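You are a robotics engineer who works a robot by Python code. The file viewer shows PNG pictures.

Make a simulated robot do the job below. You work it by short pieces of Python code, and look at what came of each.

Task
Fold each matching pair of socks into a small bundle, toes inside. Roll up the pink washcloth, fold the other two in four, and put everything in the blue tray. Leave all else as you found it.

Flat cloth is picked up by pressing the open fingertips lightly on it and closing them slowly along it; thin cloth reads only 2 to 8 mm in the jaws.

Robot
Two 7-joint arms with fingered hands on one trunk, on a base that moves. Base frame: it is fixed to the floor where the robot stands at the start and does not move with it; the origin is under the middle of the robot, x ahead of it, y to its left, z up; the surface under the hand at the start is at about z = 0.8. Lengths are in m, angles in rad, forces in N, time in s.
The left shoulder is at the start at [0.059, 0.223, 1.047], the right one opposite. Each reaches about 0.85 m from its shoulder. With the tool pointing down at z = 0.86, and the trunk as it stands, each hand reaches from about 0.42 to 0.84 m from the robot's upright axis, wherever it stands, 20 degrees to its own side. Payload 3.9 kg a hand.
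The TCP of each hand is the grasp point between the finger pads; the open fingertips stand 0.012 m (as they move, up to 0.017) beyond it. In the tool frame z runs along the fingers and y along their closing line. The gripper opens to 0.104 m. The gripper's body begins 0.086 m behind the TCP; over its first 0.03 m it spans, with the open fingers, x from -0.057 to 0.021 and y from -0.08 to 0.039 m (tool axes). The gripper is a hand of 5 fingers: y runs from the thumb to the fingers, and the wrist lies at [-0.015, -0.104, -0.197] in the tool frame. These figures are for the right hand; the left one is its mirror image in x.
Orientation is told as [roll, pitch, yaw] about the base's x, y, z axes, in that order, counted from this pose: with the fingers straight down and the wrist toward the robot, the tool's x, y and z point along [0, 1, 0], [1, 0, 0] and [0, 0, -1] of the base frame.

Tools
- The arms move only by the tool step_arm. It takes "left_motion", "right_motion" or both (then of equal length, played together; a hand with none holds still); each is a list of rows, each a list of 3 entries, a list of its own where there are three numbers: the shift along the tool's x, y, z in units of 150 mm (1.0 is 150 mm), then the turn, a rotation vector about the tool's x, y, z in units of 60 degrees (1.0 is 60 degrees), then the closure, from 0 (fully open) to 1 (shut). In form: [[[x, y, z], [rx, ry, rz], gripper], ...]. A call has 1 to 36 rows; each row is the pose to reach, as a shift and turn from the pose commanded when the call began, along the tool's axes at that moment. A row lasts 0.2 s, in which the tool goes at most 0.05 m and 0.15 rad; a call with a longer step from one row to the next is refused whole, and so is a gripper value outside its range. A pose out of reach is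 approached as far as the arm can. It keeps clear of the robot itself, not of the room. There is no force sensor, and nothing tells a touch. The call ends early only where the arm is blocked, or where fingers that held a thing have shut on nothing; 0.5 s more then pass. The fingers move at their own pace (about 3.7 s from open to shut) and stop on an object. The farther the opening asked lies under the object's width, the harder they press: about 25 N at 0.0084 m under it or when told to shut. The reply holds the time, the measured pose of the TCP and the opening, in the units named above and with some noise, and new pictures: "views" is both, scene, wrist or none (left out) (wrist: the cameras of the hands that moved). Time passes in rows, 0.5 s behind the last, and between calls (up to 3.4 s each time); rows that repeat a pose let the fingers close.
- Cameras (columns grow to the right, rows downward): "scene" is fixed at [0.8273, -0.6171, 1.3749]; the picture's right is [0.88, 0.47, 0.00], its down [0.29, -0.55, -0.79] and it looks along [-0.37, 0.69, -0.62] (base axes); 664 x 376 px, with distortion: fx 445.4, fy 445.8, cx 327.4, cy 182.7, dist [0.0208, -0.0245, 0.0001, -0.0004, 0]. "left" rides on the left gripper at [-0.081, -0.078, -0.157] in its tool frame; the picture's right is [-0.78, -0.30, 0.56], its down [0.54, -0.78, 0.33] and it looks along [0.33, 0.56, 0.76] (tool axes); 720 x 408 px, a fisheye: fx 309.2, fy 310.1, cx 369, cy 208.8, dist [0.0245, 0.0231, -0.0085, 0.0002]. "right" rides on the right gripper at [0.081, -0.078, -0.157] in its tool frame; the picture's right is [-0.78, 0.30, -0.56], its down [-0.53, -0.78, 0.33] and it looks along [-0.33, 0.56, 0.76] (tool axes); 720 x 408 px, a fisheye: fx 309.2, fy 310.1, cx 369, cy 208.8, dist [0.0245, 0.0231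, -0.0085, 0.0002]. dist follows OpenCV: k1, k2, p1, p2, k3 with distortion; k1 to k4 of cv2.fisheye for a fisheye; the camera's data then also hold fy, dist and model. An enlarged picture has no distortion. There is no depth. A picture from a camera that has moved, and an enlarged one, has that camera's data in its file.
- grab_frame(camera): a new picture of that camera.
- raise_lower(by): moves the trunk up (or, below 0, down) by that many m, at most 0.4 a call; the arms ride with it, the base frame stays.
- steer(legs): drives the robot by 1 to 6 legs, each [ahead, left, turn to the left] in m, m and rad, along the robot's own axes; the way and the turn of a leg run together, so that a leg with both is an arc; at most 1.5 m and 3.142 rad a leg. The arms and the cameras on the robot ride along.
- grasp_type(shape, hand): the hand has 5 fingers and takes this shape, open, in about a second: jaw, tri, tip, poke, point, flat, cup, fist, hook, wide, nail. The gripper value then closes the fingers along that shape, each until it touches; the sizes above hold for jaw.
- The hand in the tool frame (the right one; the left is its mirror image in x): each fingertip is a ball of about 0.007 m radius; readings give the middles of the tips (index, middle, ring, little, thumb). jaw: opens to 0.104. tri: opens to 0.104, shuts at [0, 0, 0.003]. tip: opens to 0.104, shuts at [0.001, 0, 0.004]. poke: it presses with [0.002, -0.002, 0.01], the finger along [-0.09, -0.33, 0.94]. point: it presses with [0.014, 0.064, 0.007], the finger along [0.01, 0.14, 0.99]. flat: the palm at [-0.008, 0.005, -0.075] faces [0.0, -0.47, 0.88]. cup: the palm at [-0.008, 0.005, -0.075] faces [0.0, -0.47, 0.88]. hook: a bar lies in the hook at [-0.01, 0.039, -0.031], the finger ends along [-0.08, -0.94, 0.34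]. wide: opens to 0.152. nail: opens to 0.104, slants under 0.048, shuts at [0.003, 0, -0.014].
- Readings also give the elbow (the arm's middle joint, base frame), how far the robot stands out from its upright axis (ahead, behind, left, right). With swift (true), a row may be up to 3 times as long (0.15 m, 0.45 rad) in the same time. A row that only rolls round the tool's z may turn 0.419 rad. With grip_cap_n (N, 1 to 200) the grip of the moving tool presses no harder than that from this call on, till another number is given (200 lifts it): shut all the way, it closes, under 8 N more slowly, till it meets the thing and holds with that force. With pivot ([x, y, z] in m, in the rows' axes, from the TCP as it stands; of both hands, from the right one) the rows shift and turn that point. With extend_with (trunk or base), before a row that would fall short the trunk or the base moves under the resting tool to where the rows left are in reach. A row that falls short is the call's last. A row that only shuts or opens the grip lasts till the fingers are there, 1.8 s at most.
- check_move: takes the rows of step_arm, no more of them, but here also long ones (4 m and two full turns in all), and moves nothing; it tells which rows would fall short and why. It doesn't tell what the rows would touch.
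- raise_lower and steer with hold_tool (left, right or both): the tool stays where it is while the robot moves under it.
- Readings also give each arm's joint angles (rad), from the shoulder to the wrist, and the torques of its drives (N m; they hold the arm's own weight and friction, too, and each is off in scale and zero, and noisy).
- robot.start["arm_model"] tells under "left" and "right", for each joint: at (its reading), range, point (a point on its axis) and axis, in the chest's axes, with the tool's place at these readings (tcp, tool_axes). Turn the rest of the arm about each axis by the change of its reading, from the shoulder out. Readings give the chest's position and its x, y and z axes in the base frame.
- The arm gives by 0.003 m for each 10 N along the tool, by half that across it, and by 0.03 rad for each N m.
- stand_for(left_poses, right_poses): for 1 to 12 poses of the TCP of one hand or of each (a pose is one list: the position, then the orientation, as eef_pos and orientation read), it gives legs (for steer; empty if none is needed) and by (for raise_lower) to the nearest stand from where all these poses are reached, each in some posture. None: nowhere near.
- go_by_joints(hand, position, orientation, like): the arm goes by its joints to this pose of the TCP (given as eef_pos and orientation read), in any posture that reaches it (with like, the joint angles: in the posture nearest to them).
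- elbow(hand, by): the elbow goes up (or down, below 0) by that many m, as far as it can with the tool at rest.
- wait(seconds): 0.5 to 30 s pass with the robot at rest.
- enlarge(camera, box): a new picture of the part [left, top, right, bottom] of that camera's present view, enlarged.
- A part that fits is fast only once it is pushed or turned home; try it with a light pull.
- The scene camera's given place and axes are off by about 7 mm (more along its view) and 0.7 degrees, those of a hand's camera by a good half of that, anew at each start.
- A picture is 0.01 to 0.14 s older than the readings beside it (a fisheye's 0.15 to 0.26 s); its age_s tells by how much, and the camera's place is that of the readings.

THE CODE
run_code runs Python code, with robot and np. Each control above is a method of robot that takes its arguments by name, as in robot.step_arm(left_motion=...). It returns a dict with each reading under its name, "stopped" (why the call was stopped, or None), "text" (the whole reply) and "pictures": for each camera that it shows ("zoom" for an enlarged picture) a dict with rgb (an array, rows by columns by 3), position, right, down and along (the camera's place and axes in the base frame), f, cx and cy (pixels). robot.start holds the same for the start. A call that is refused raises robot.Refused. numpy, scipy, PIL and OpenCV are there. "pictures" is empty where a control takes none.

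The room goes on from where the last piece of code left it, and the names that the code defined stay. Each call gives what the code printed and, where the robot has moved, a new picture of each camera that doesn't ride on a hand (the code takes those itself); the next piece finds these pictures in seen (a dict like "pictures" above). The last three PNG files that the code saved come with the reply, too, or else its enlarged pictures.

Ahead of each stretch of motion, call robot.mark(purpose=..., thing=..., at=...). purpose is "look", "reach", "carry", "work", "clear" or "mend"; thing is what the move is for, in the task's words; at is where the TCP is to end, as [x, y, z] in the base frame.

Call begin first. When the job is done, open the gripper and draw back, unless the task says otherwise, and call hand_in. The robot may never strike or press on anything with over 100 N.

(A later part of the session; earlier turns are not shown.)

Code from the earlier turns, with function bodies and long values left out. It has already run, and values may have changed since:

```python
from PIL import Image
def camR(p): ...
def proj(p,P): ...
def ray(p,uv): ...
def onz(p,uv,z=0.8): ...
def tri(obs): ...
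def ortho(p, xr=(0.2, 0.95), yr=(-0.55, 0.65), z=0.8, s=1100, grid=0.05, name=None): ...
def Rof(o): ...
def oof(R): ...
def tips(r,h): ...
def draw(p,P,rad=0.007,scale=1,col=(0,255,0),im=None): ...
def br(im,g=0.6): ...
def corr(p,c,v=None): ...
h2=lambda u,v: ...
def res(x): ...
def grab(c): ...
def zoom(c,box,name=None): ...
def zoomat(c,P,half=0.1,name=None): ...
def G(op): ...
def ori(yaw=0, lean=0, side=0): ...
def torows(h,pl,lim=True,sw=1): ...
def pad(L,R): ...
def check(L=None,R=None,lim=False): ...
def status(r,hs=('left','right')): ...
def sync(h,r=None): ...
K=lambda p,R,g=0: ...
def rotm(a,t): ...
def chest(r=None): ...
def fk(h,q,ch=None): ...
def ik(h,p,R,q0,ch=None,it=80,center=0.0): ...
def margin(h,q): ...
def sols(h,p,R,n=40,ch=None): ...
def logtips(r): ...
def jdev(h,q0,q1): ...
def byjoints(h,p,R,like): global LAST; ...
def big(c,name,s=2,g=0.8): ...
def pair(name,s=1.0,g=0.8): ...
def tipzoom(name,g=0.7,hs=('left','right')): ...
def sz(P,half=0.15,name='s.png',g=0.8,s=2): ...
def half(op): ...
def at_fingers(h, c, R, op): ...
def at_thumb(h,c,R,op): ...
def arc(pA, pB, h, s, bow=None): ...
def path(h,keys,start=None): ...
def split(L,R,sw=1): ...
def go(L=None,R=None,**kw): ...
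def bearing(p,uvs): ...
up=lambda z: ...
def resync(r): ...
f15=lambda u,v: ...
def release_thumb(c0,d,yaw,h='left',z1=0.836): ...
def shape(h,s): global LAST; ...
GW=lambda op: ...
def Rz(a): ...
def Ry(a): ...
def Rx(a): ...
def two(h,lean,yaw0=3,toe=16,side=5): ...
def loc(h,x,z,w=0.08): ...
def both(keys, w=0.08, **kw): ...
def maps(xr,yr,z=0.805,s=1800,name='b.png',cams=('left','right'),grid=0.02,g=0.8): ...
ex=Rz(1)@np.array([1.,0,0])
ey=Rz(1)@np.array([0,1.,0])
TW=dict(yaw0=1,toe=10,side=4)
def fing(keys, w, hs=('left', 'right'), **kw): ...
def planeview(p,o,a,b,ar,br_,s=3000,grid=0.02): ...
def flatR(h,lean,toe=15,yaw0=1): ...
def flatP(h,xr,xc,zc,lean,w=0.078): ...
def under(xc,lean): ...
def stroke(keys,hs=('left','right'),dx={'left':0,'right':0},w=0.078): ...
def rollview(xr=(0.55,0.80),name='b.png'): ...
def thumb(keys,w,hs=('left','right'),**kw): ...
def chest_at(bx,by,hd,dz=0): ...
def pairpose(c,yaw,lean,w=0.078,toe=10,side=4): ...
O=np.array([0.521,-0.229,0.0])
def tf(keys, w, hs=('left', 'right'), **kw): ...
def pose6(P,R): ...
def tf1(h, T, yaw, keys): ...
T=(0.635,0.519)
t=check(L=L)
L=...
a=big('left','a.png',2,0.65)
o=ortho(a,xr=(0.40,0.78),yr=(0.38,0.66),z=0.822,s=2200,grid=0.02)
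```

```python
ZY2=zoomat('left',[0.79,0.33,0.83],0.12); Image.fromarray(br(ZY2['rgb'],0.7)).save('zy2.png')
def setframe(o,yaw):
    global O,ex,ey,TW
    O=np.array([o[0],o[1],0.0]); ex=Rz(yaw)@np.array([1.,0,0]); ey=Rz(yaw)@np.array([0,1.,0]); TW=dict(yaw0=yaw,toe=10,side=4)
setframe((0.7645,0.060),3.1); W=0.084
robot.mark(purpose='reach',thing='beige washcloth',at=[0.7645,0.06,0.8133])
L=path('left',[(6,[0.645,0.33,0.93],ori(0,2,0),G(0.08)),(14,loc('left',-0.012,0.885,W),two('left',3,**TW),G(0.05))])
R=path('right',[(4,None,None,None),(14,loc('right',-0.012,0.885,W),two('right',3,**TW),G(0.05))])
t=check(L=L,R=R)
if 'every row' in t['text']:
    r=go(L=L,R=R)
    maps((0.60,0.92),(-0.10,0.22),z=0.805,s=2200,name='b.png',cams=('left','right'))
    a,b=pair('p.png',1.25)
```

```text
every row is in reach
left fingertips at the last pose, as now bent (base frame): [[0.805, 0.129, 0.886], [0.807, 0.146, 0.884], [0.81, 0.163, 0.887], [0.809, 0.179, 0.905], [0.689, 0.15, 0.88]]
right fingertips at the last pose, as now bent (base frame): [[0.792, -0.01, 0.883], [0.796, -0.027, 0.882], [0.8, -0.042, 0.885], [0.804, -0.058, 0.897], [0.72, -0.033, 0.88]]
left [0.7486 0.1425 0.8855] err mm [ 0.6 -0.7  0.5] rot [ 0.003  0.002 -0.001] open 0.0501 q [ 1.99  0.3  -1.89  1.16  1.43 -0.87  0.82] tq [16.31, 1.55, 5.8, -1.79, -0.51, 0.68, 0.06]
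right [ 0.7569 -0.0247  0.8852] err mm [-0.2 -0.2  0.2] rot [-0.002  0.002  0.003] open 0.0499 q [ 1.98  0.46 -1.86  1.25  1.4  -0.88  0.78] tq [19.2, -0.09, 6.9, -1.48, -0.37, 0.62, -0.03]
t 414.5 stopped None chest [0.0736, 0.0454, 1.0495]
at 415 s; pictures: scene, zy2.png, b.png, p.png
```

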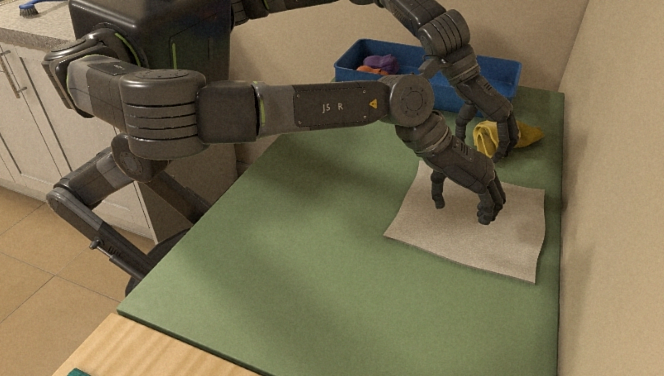

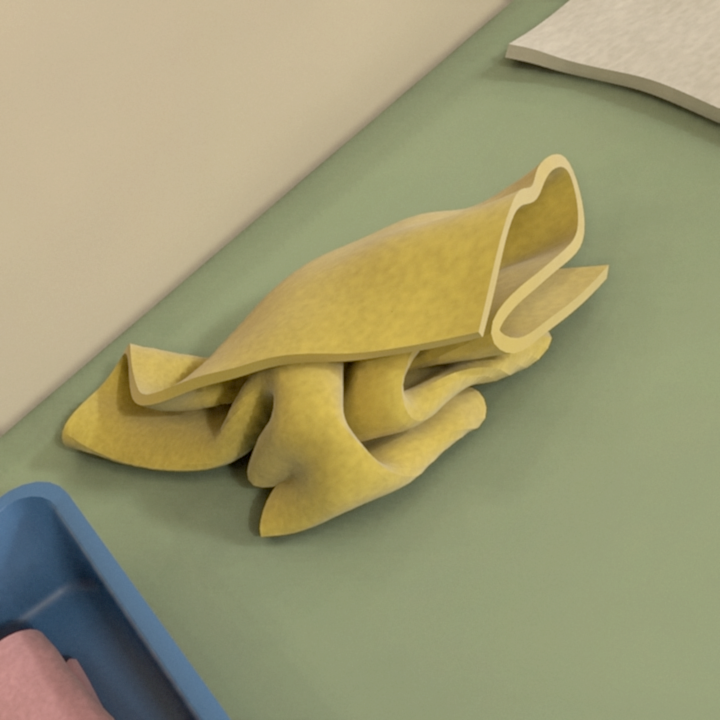

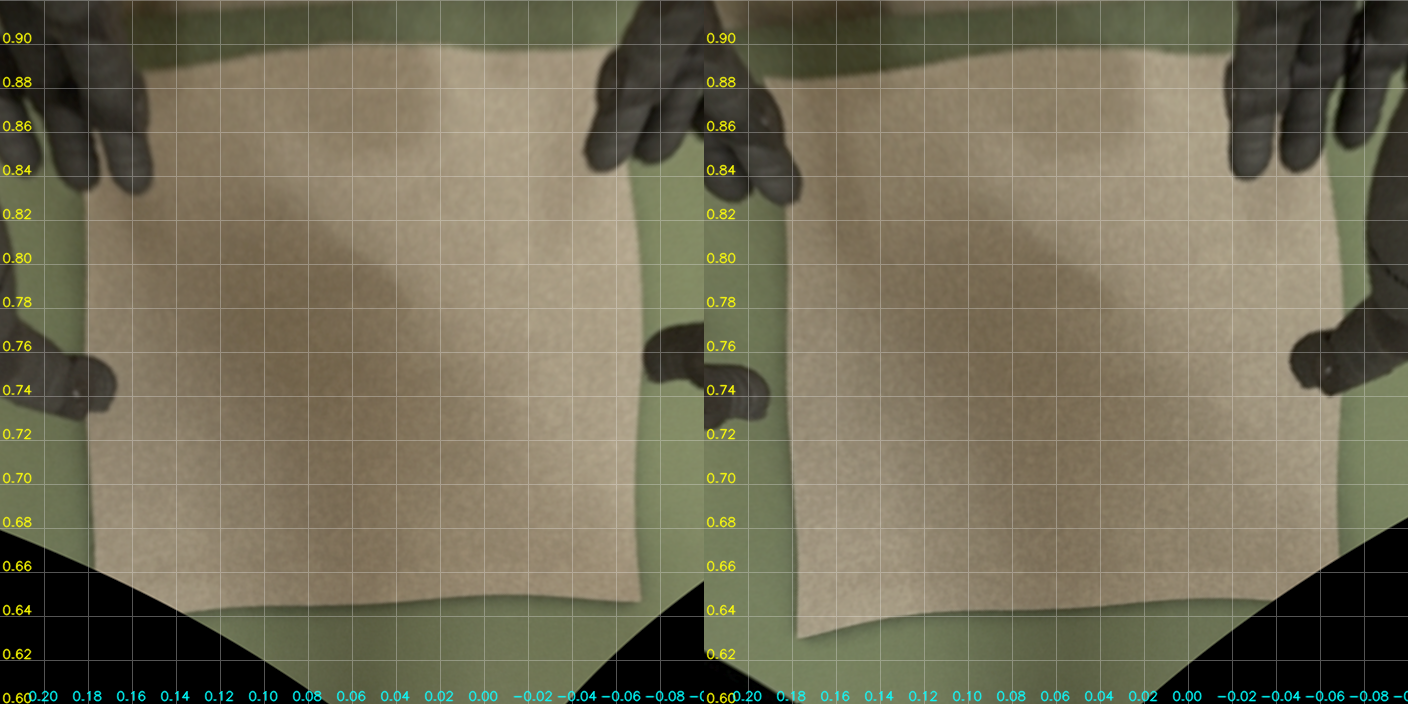

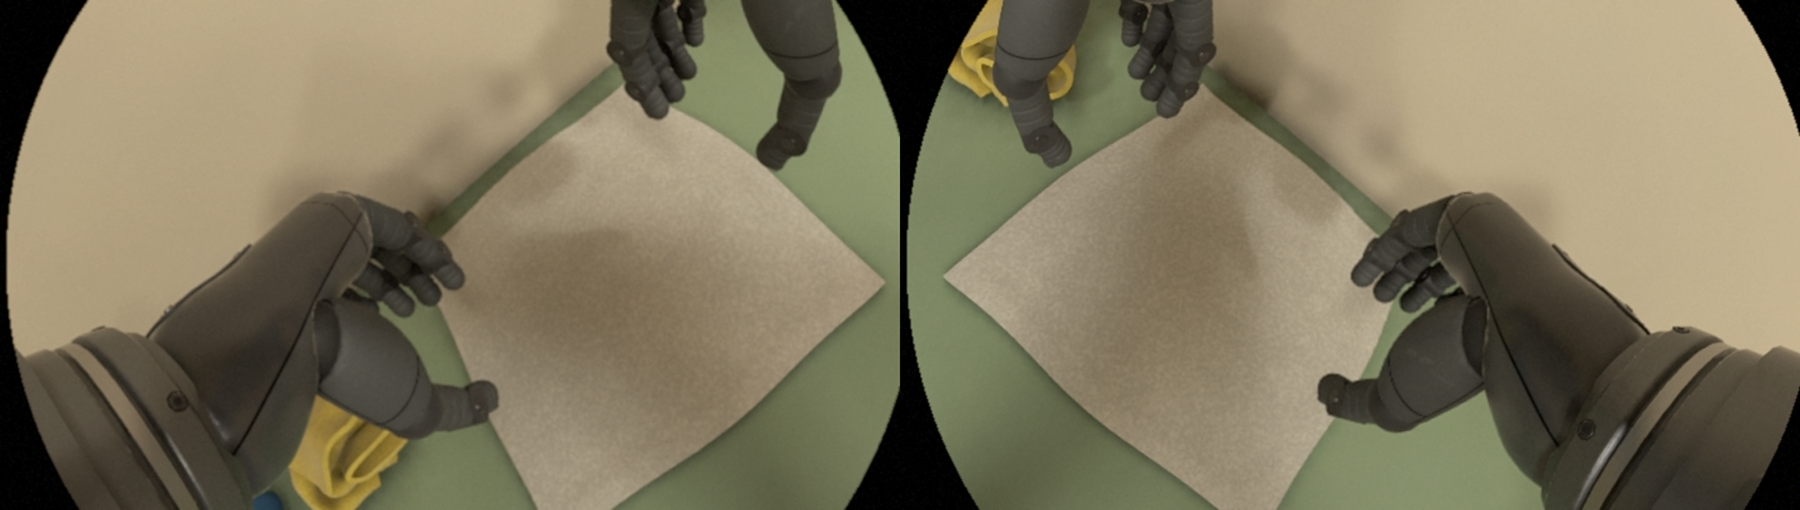

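```python
setframe((0.7675,0.056),3.4); W=0.082
op=0.042
mm=both([(5,0.0,0.828,2,G(op)),(8,0.0,0.8133,1.5,G(op))],W,**TW)
t=check(**mm)
r=go(**mm)
for h in ('left','right'): print(h,np.round(tips(r,h),4))
robot.mark(purpose='work',thing='beige washcloth',at=[0.7675,0.056,0.8133])
r=go(**both([(12,0.0,0.8133,1.5,1.0),(14,0.0,0.8135,1.5,1.0)],W,**TW),grip_cap_n=10)
for h in ('left','right'): print(h,np.round(tips(r,h),4))
maps((0.60,0.92),(-0.10,0.22),z=0.805,s=2200,name='b.png',cams=('left','right'))
tipzoom('t.png')
c=sz([0.76,0.05,0.81],0.22)
```

```text
every row is in reach
left fingertips at the last pose, as now bent (base frame): [[0.795, 0.127, 0.811], [0.796, 0.144, 0.81], [0.799, 0.16, 0.813], [0.803, 0.176, 0.824], [0.73, 0.141, 0.81]]
right fingertips at the last pose, as now bent (base frame): [[0.802, -0.013, 0.811], [0.806, -0.029, 0.81], [0.811, -0.045, 0.813], [0.816, -0.06, 0.824], [0.74, -0.034, 0.81]]
left [0.7638 0.1372 0.815 ] err mm [ 1.2 -0.7  1.7] rot [-0.005  0.     0.   ] open 0.0421 q [ 1.85  0.23 -1.92  1.01  1.42 -0.78  0.79] tq [16.02, 0.18, 4.9, -1.97, -0.15, 0.31, -0.01]
right [ 0.7722 -0.0256  0.8152] err mm [-0.2  0.3  1.9] rot [-0.    -0.    -0.002] open 0.042 q [ 1.84  0.41 -1.88  1.12  1.38 -0.78  0.73] tq [17.65, -0.75, 5.93, -1.13, -0.07, 0.41, -0.09]
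t 416.4 stopped None chest [0.0727, 0.0453, 1.0506]
left [[0.7911 0.1282 0.8123]
 [0.7924 0.1449 0.8117]
 [0.7954 0.1605 0.8131]
 [0.7998 0.1765 0.825 ]
 [0.7354 0.1407 0.8113]]
right [[ 0.7979 -0.0135  0.8126]
 [ 0.8021 -0.0295  0.8112]
 [ 0.8063 -0.046   0.8132]
 [ 0.812  -0.0606  0.8251]
 [ 0.7439 -0.0319  0.8114]]
left [0.7634 0.1371 0.8144] err mm [ 0.8 -0.8  0.9] rot [-0.003  0.     0.   ] open 0.0111 q [ 1.85  0.23 -1.92  1.01  1.41 -0.77  0.79] tq [15.63, 0.91, 4.18, -2.01, -0.21, 0.04, -0.05]
right [ 0.7723 -0.0254  0.8157] err mm [-0.1  0.5  2.2] rot [ 0.001 -0.     0.   ] open 0.0097 q [ 1.84  0.41 -1.88  1.12  1.39 -0.78  0.73] tq [17.28, 0.53, 4.68, -1.57, -0.34, 0.04, -0.17]
t 420.0 stopped None chest [0.0724, 0.0454, 1.0505]
left [[0.7728 0.1294 0.8132]
 [0.7763 0.1476 0.8108]
 [0.7735 0.1628 0.8116]
 [0.7774 0.1789 0.8235]
 [0.7571 0.1364 0.8147]]
right [[ 0.7815 -0.0172  0.8131]
 [ 0.7874 -0.0329  0.8114]
 [ 0.7868 -0.0501  0.8134]
 [ 0.7921 -0.0655  0.8245]
 [ 0.765  -0.0266  0.8151]]
at 420 s; pictures: scene, b.png, t.png, s.png
```

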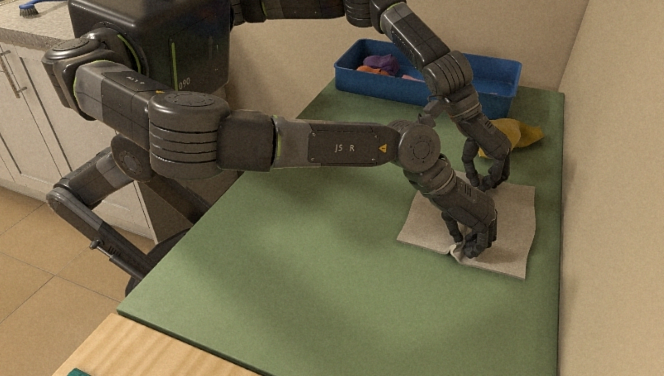

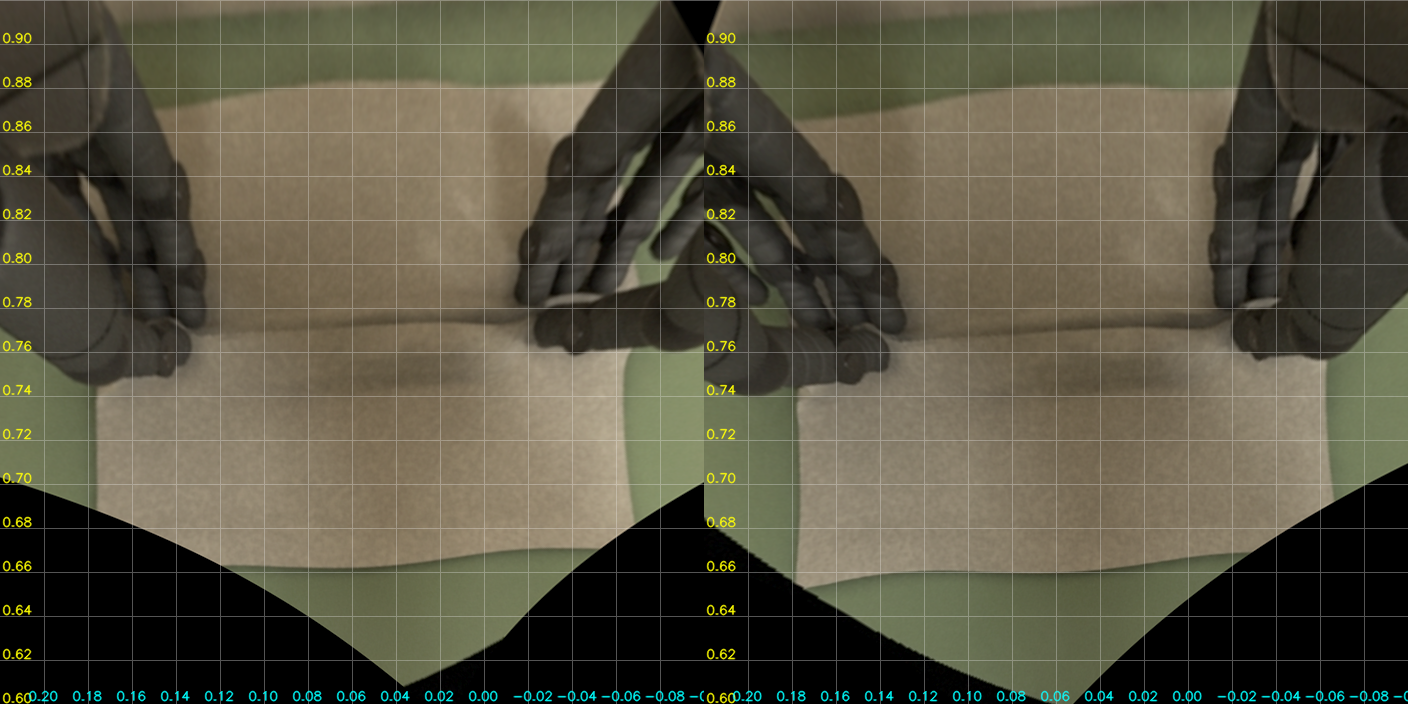

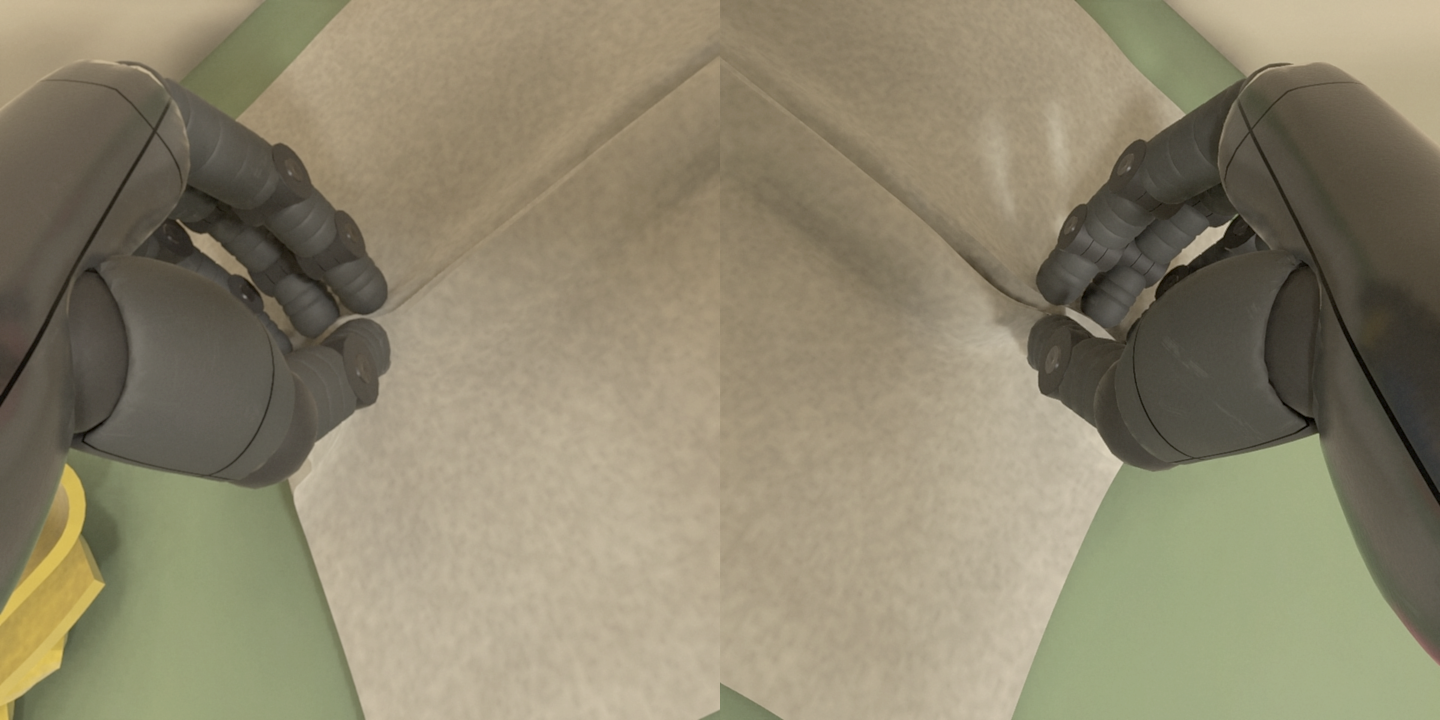

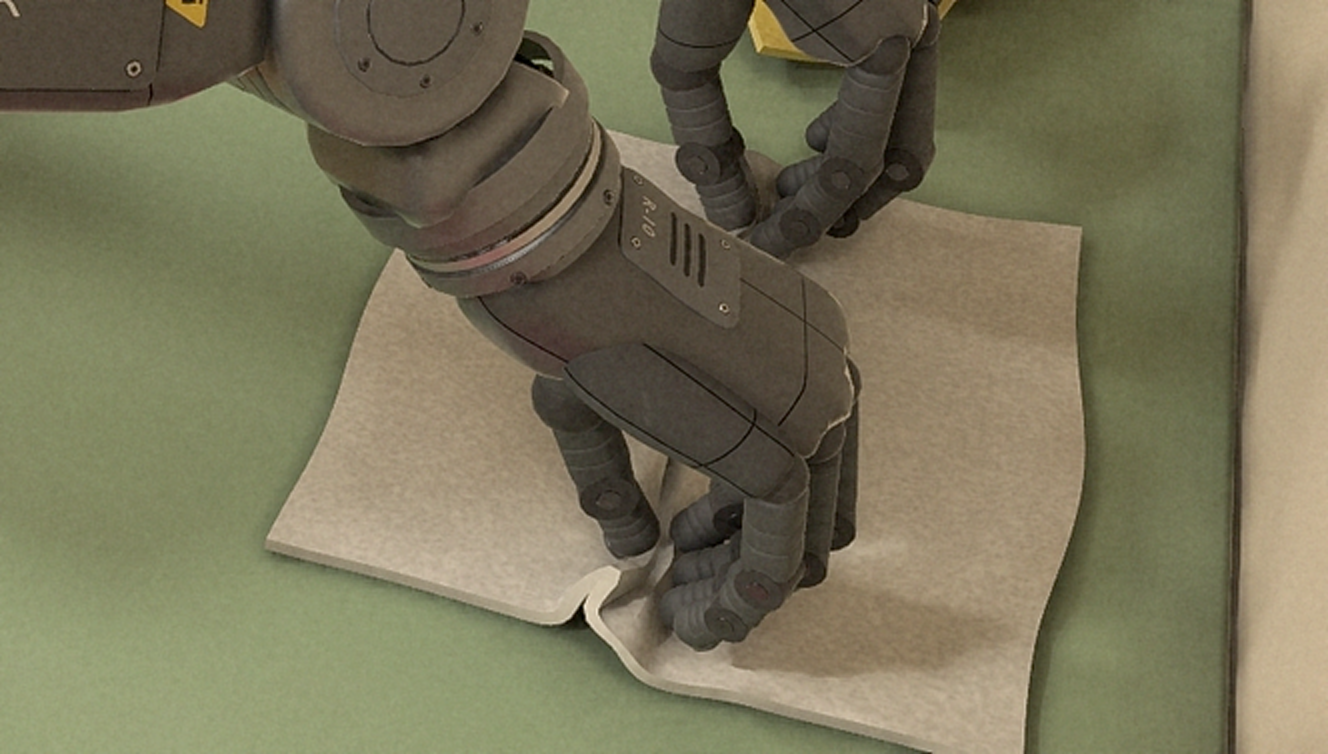

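```python
robot.mark(purpose='work',thing='beige washcloth',at=[0.73,0.054,0.955])
r=go(**both([(3,0.0,0.828,1.5,1.0),(8,-0.008,0.885,2,1.0),(13,-0.035,0.955,4,1.0)],W,**TW))
c=sz([0.73,0.05,0.88],0.22)
a,b=pair('p.png',1.25)
```

```text
left [0.7281 0.1352 0.9549] err mm [ 0.4 -0.6 -0.1] rot [-0.003  0.001 -0.002] open 0.0088 q [ 2.1   0.33 -1.84  1.24  1.47 -0.97  0.85] tq [16.26, 1.66, 6.39, -2.62, -0.38, 0.46, 0.02]
right [ 0.7373 -0.0278  0.9551] err mm [-0.1  0.1  0.1] rot [-0.004 -0.    -0.003] open 0.0065 q [ 2.09  0.5  -1.83  1.33  1.45 -0.97  0.78] tq [17.79, -0.72, 6.92, -2.26, -0.41, 0.5, -0.08]
t 423.2 stopped None chest [0.0726, 0.0452, 1.0511]
at 424 s; pictures: scene, s.png, p.png
```

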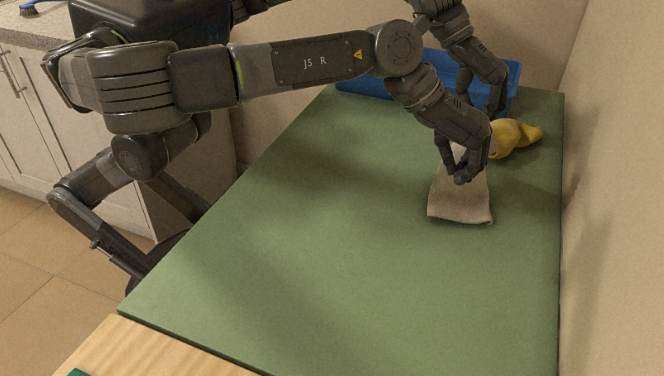

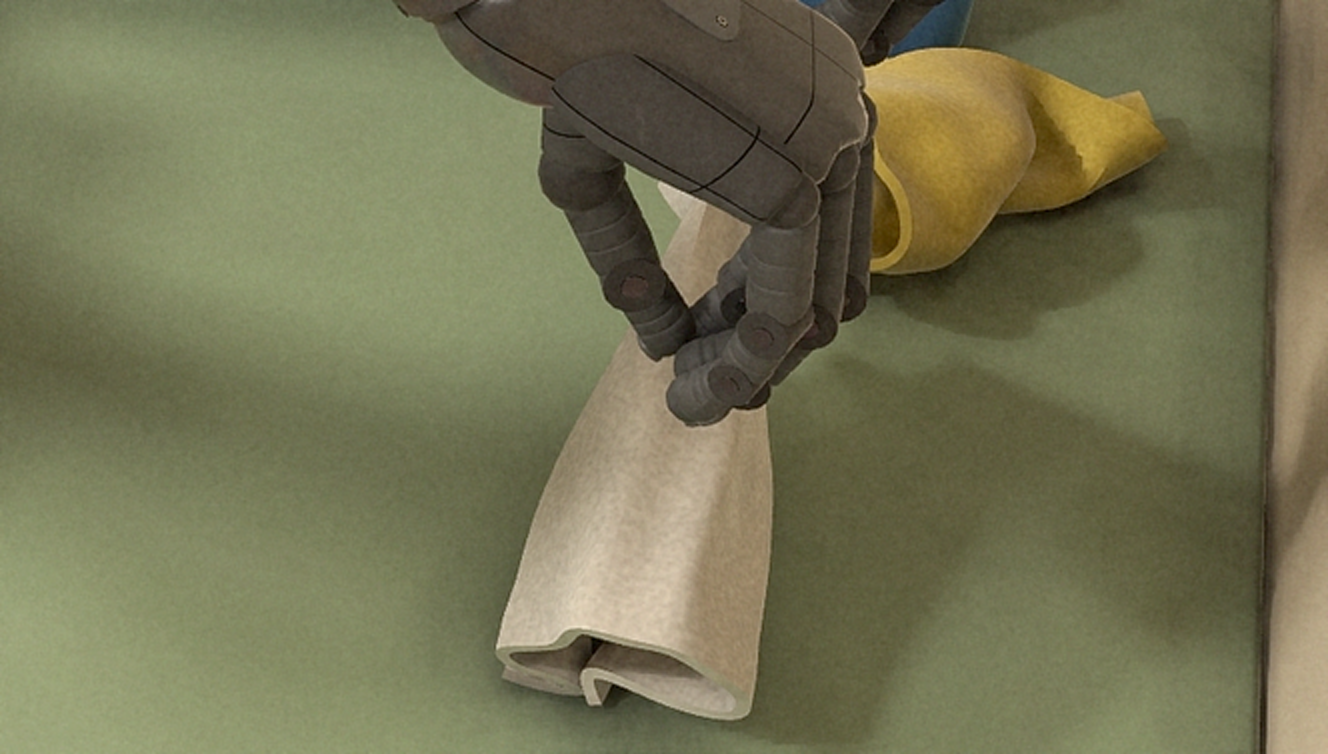

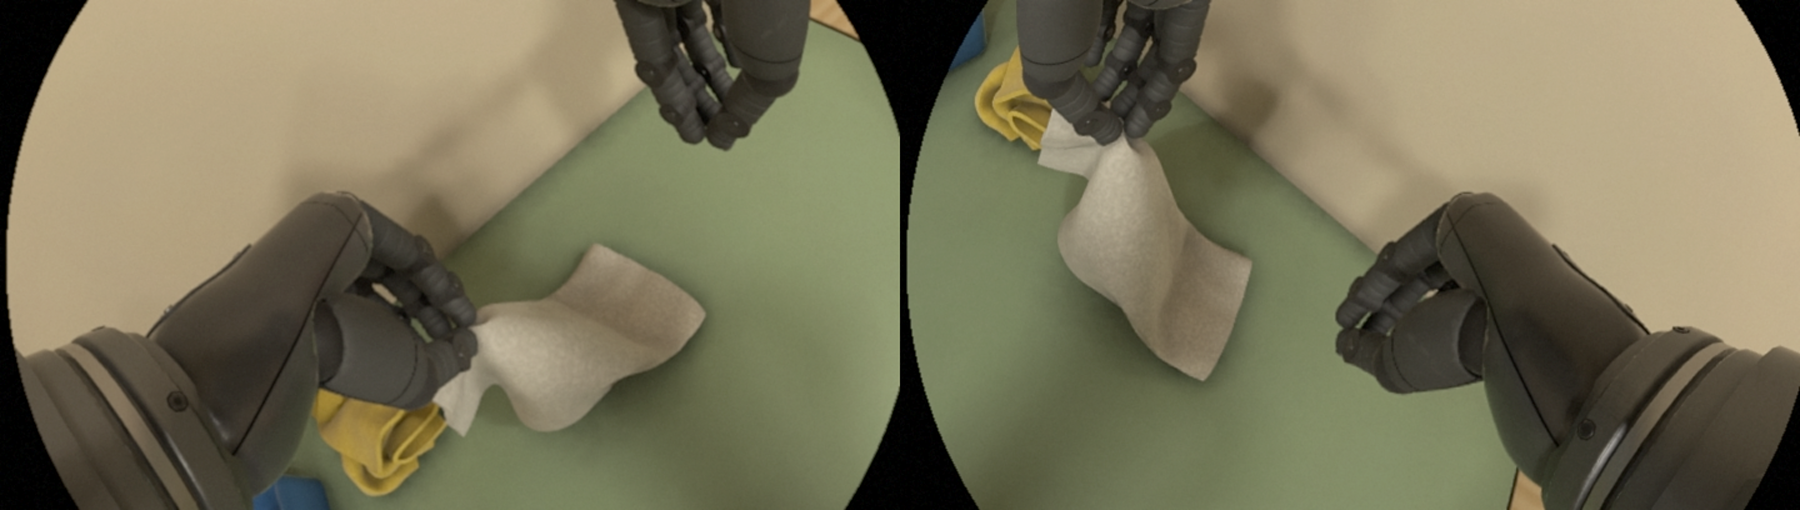

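```python
c=sz([0.77,-0.01,0.82],0.075,'s.png',0.9)
z1=zoomat('right',[0.765,0.03,0.84],0.11); z2=zoomat('left',[0.765,0.02,0.83],0.10)
Image.fromarray(np.hstack([z2['rgb'],z1['rgb']])).save('t.png')
s=grab('scene')
print('near fold end',tri([(s,(427,215)),(a,(705/1.25,314/1.25)),(b,((1203-900)/1.25,380/1.25))]))
print('far fold end',tri([(s,(492,223)),(a,(596/1.25,243/1.25)),(b,((1251-900)/1.25,261/1.25))]))
```

```text
near fold end (array([0.70135866, 0.00934298, 0.81126227]), [np.float64(0.0006962948164916251), np.float64(0.0013869976691794732), np.float64(0.0007966366474712991)])
far fold end (array([0.81074195, 0.04369561, 0.8102781 ]), [np.float64(0.000438941236425453), np.float64(0.0018405296634302459), np.float64(0.002058208070862738)])
at 425 s; pictures: s.png, t.png
```

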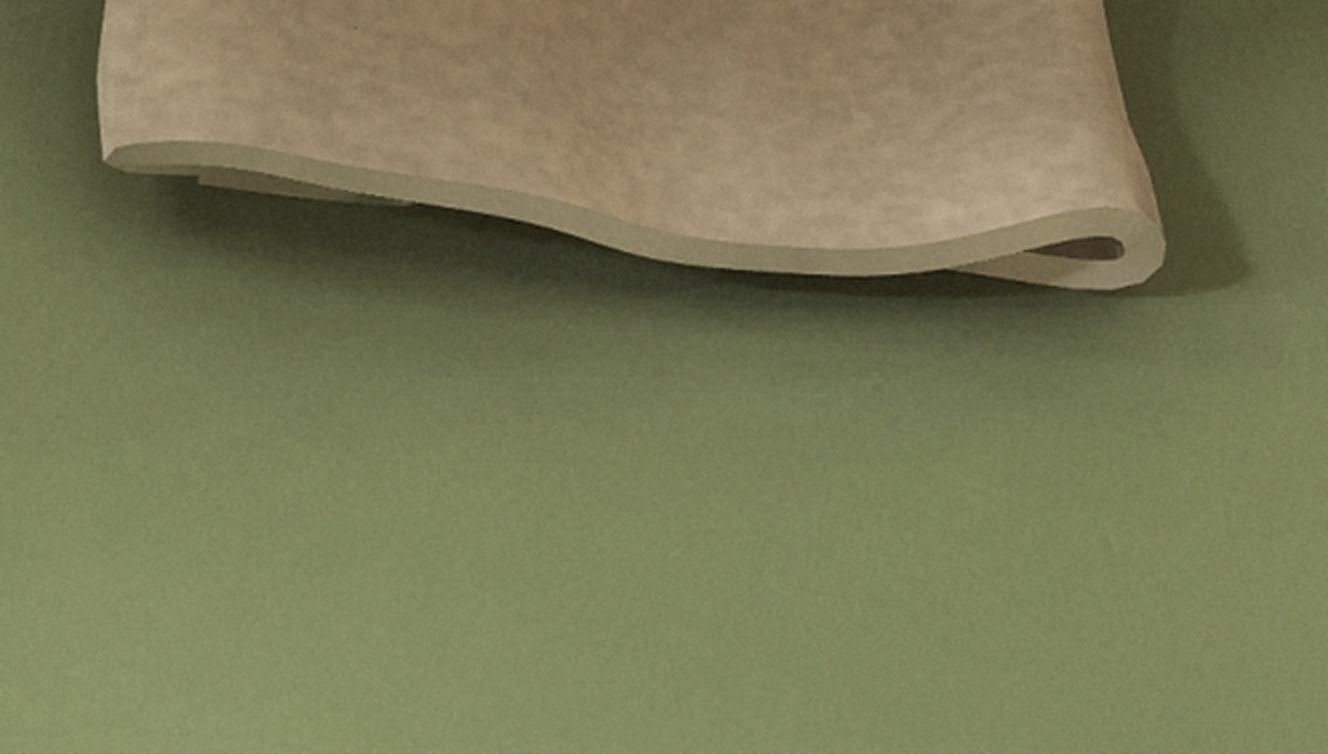

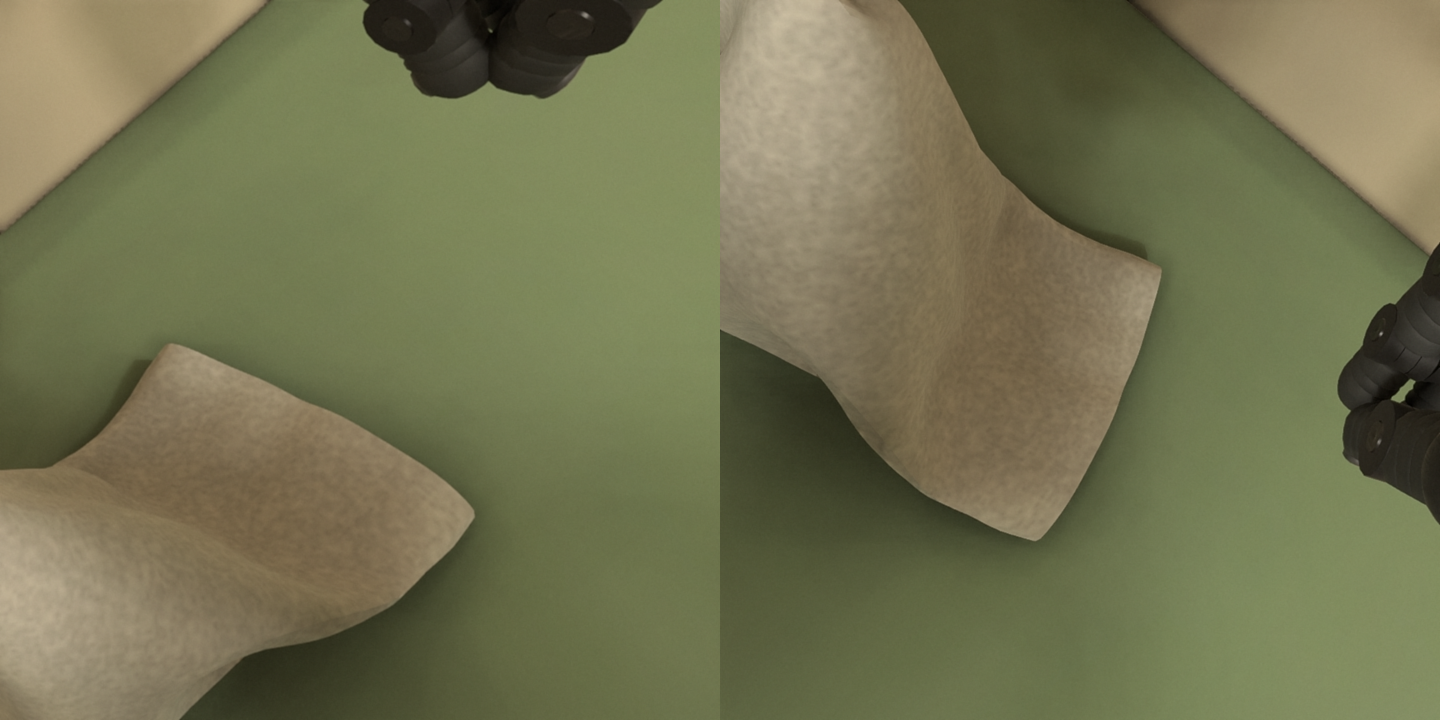

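```python
robot.mark(purpose='mend',thing='beige washcloth',at=[0.62,0.12,1.15])
L=path('left',[(5,[0.715,0.128,1.02],ori(-4,10,-2),1.0),(14,[0.63,0.12,1.15],ori(0,32,0),1.0)])
R=path('right',[(4,[0.70,-0.075,0.955],ori(8,3,20),G(0.02)),(14,[0.60,-0.12,0.93],ori(0,0,75),G(0.05))])
t=check(L=L,R=R)
if 'every row' in t['text']:
    r=go(L=L,R=R)
    c=sz([0.63,0.10,1.0],0.30)
    a,b=pair('p.png',1.25)
```

```text
every row is in reach
left fingertips at the last pose, as now bent (base frame): [[0.639, 0.113, 1.152], [0.64, 0.13, 1.153], [0.635, 0.146, 1.153], [0.63, 0.162, 1.164], [0.626, 0.118, 1.147]]
right fingertips at the last pose, as now bent (base frame): [[0.605, -0.115, 0.935], [0.603, -0.119, 0.918], [0.604, -0.126, 0.904], [0.606, -0.143, 0.893], [0.596, -0.118, 0.929]]
left [0.6304 0.1187 1.1503] err mm [ 0.4 -1.3  0.3] rot [ 0.    -0.001  0.   ] open 0.0085 q [ 2.54  0.44 -1.84  1.78  1.1  -1.18  1.45] tq [10.88, 1.28, 5.78, -4.37, -1.14, 0.24, 0.02]
right [ 0.6   -0.121  0.93 ] err mm [ 0. -1.  0.] rot [-0.005  0.002  0.   ] open 0.0486 q [ 1.29  1.3  -1.27  1.89  2.57 -0.28  0.21] tq [11.03, 4.21, 7.49, 1.17, 0.17, 0.36, -0.06]
t 428.5 stopped None chest [0.071, 0.0441, 1.051]
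at 429 s; pictures: scene, s.png, p.png
```

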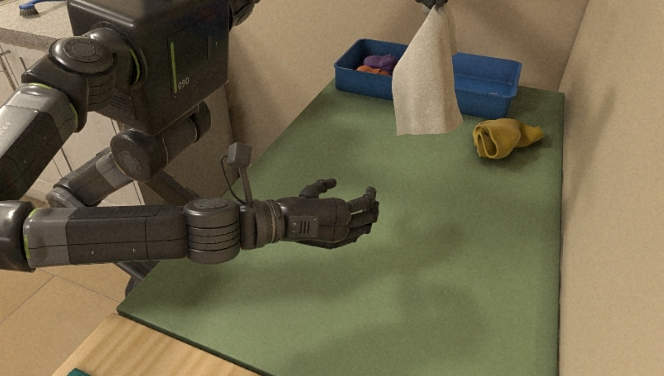

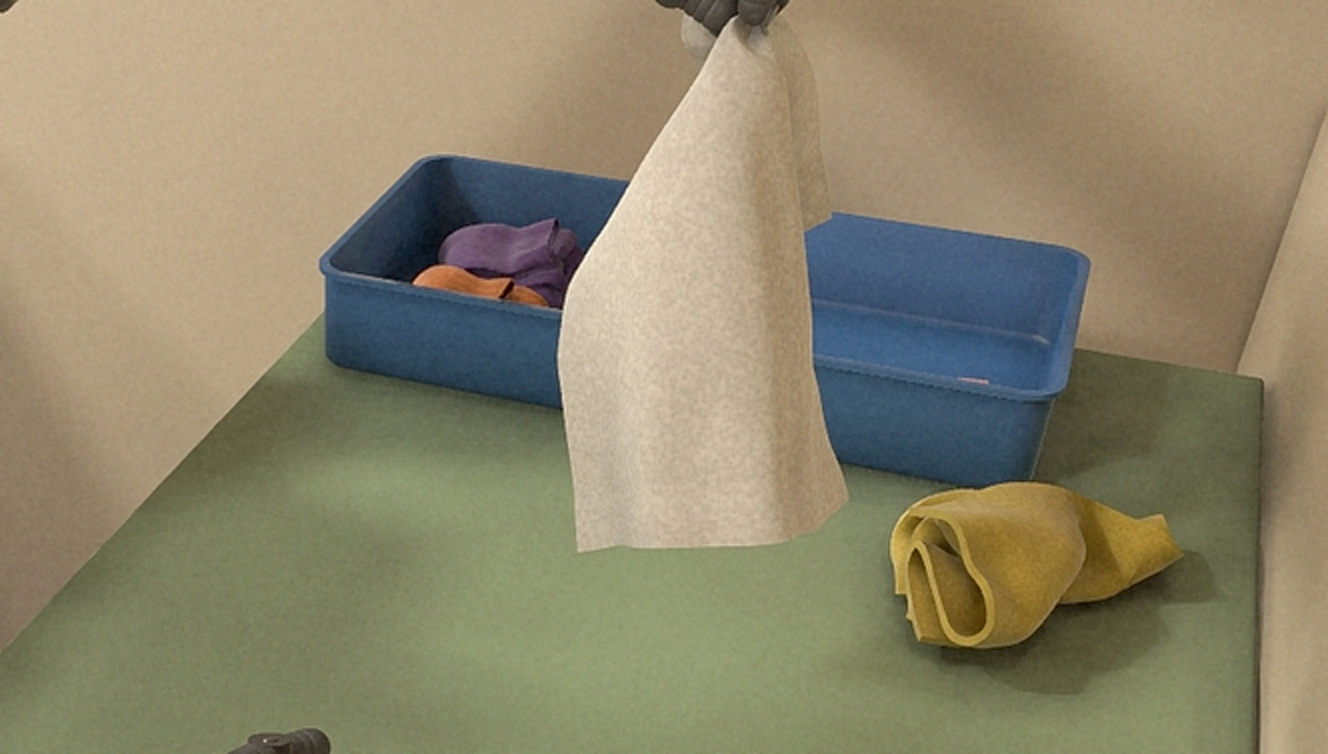

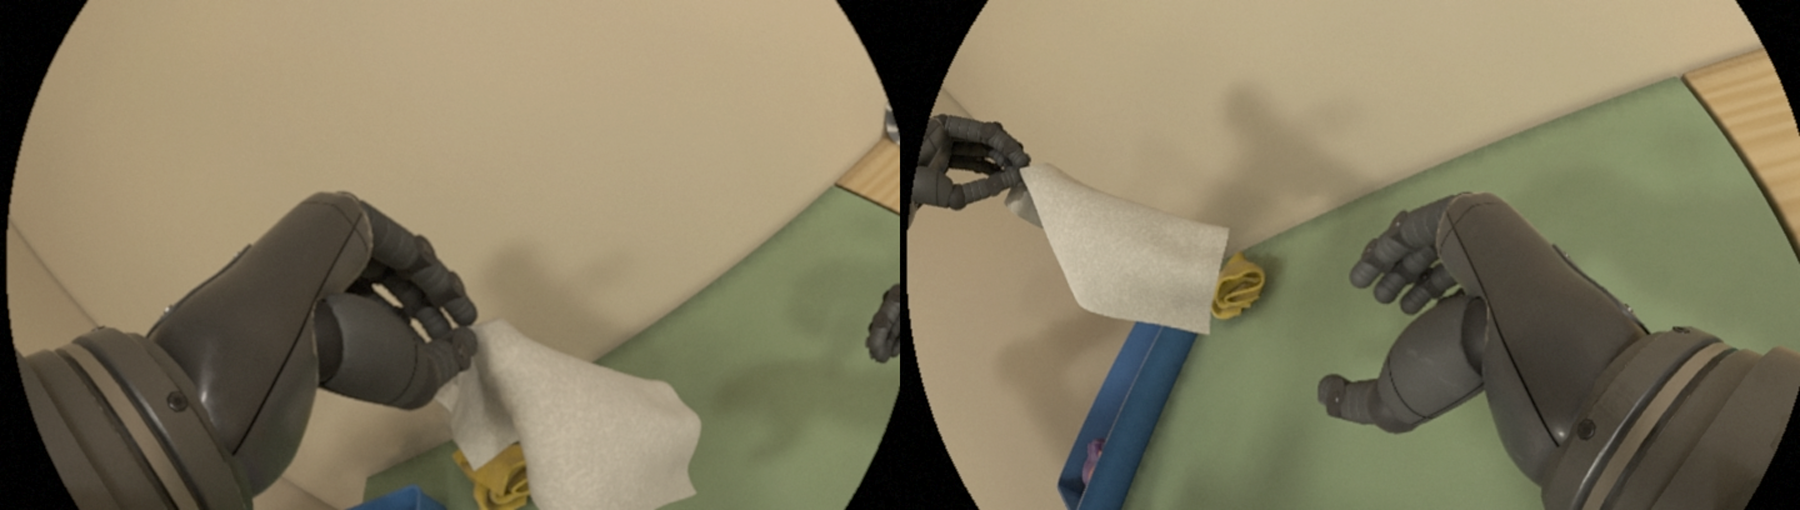

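```python
z1=zoom('left',[330,200,590,408]); z2=zoom('right',[70,100,300,310])
h=min(z1['rgb'].shape[0],z2['rgb'].shape[0])
Image.fromarray(np.hstack([br(z1['rgb'][:h],0.9),br(z2['rgb'][:h],0.9)])).save('t.png')
c=sz([0.63,0.10,0.97],0.12,'s.png',0.9)
s=grab('scene');a=grab('left');b=grab('right')
print('near bottom',tri([(s,(397,135)),(a,(695/1.25,493/1.25)),(b,((1209-900)/1.25,333/1.25))]))
print('far bottom',tri([(s,(462,121)),(b,((1228-900)/1.25,229/1.25))]))
print('kink',tri([(s,(393,78)),(b,((1082-900)/1.25,308/1.25))]))
```

```text
near bottom (array([0.60826158, 0.06797819, 0.9255886 ]), [np.float64(0.0012959981128432816), np.float64(0.0004223877096789893), np.float64(0.0013206473895986282)])
far bottom (array([0.71560161, 0.09892929, 0.95950076]), [np.float64(0.0060650272280479145), np.float64(0.006065027228047995)])
kink (array([0.57341054, 0.10489039, 1.02240937]), [np.float64(0.008420223681738241), np.float64(0.008420223681738103)])
at 430 s; pictures: t.png, s.png
```

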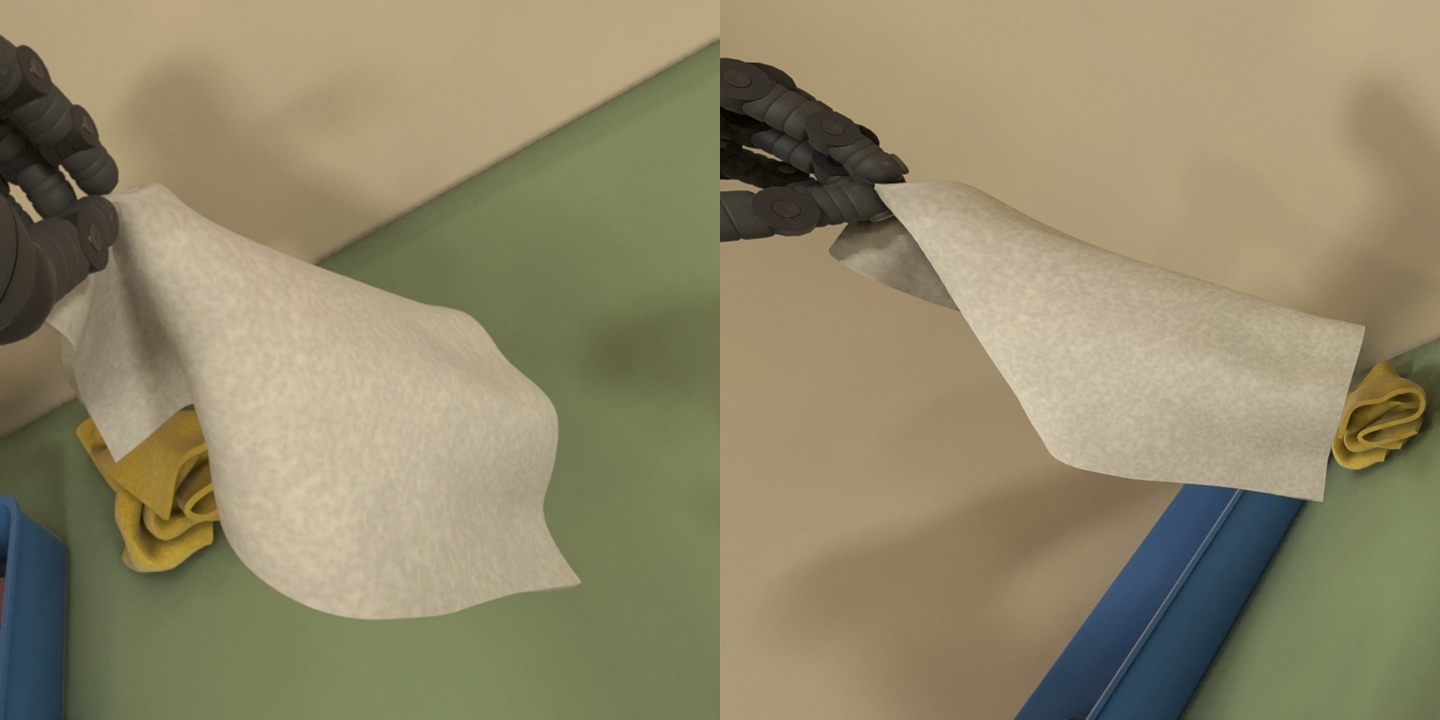

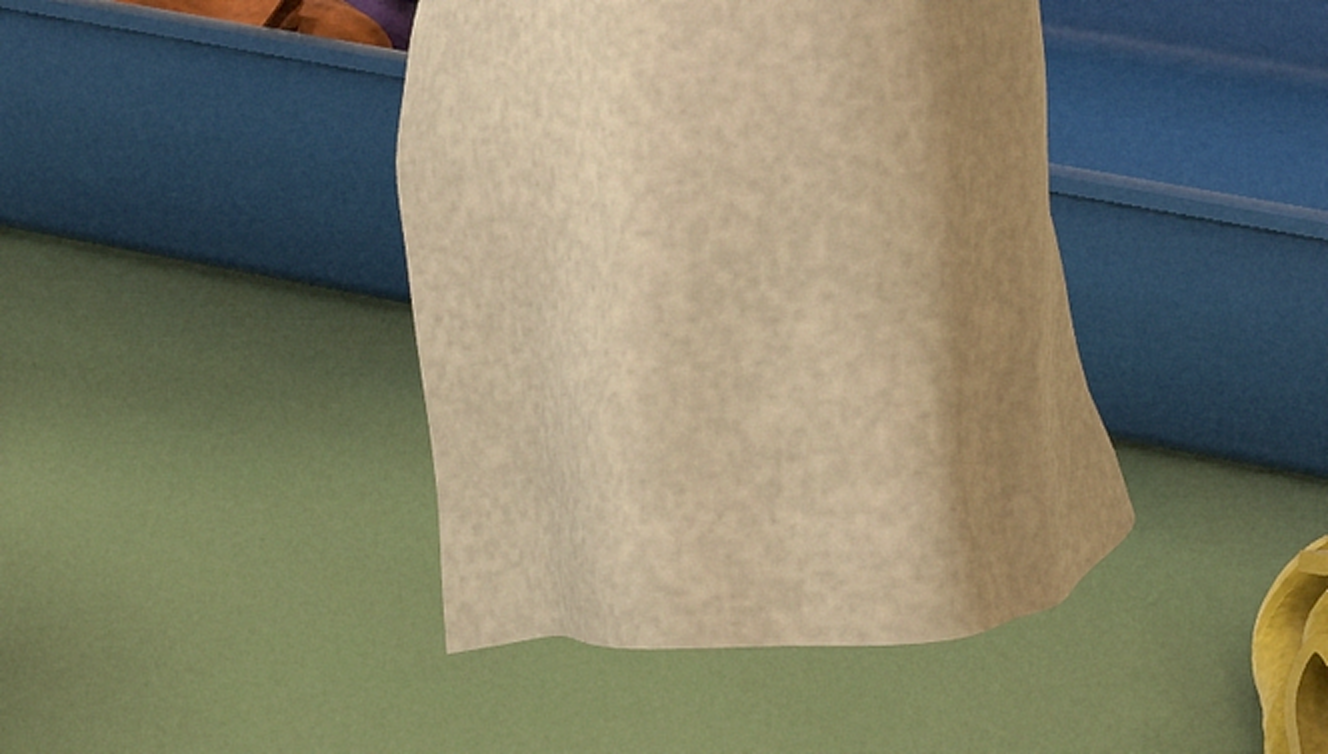

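```python
zs=c
C=tri([(z1,(581,582)),(z2,(1323-720,501)),(zs,(447/2,653/2))]); print('corner',C)
E1=tri([(z1,(543,515)),(zs,(560/2,636/2))]); print('bottom edge',E1)
# side edge: search matches along the outline
def best(pa,uva,pb,poly):
    o=[]
    for p0,p1 in zip(poly[:-1],poly[1:]):
        for s_ in np.linspace(0,1,40):
            uv=np.array(p0)*(1-s_)+np.array(p1)*s_; P,e=tri([(pa,uva),(pb,tuple(uv))]); o.append((e[0],P))
    return min(o,key=lambda a:a[0])
for uv in [(1280-720,494),(1240-720,489),(1185-720,484),(1120-720,476)]:
    print('side',best(z2,uv,z1,[(581,582),(505,594),(440,612),(370,620),(290,600),(235,550)]))
for uv in [(500/2,645/2),(620/2,647/2),(750/2,645/2)]:
    print('bottom',best(zs,uv,z1,[(581,582),(562,555),(543,515),(553,465),(558,420),(550,395)]))
```

```text
corner (array([0.60413163, 0.06965423, 0.92411194]), [np.float64(0.0017087817010573673), np.float64(0.0020127835741925245), np.float64(0.0005013370846464839)])
bottom edge (array([0.62473413, 0.06915865, 0.93327064]), [np.float64(0.00020972996875069517), np.float64(0.00020972996875079795)])
side (np.float64(1.0078237172745332e-06), array([0.60557499, 0.11950136, 0.92958321]))
side (np.float64(0.0003851974283039692), array([0.5963697 , 0.11414693, 0.95193988]))
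side (np.float64(0.001356967859202546), array([0.58486446, 0.10696464, 0.97857831]))
side (np.float64(0.0018591129052982368), array([0.57364235, 0.09962677, 1.0057731 ]))
bottom (np.float64(2.1013076032678936e-05), array([0.61383225, 0.07042078, 0.9276631 ]))
bottom (np.float64(2.1564575799466736e-05), array([0.64113992, 0.04984305, 0.94660743]))
bottom (np.float64(0.005492542896387858), array([0.65947203, 0.04549962, 0.95193962]))
at 430 s; pictures: none, as the robot has not moved
```

```python
robot.mark(purpose='reach',thing='beige washcloth',at=[0.655,0.075,0.945])
L=path('left',[(9,[0.63,0.12,1.15],ori(42,30,0),1.0)])
R=path('right',[(9,[0.606,0.000,0.942],ori(-33,0,88),G(0.05))])
t=check(L=L,R=R)
if 'every row' in t['text']:
    r=go(L=L,R=R)
    r=robot.wait(seconds=0.5); LAST=r
    zs=sz([0.64,0.07,0.97],0.14,'s.png',0.9)
    a,b=pair('p.png',1.25)
    z1=zoomat('left',[0.65,0.07,0.95],0.1); z2=zoomat('right',[0.65,0.07,0.95],0.08)
    Image.fromarray(np.hstack([br(z1['rgb'],0.9),br(z2['rgb'],0.9)])).save('t.png')
```

```text
every row is in reach
left fingertips at the last pose, as now bent (base frame): [[0.641, 0.122, 1.152], [0.63, 0.134, 1.152], [0.616, 0.143, 1.153], [0.602, 0.152, 1.164], [0.627, 0.116, 1.148]]
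right fingertips at the last pose, as now bent (base frame): [[0.635, -0.014, 0.948], [0.635, -0.015, 0.931], [0.632, -0.019, 0.914], [0.627, -0.03, 0.899], [0.58, 0.02, 0.942]]
left [0.6298 0.1186 1.1495] err mm [-0.2 -1.4 -0.5] rot [ 0.002 -0.003 -0.   ] open 0.0085 q [ 2.55  0.   -1.92  1.35  1.28 -1.78  1.74] tq [12.16, 5.44, 3.44, -4.18, -1.12, -0.14, 0.04]
right [ 0.6054 -0.0011  0.9421] err mm [-0.6 -1.1  0.1] rot [-0.004  0.    -0.   ] open 0.0488 q [ 1.63  0.88 -1.84  2.24  2.77  1.13  0.22] tq [12.2, 0.0, 6.7, 1.49, -1.1, 0.29, -0.06]
t 432.4 stopped None chest [0.0717, 0.0442, 1.0502]
at 434 s; pictures: scene, s.png, p.png, t.png
```

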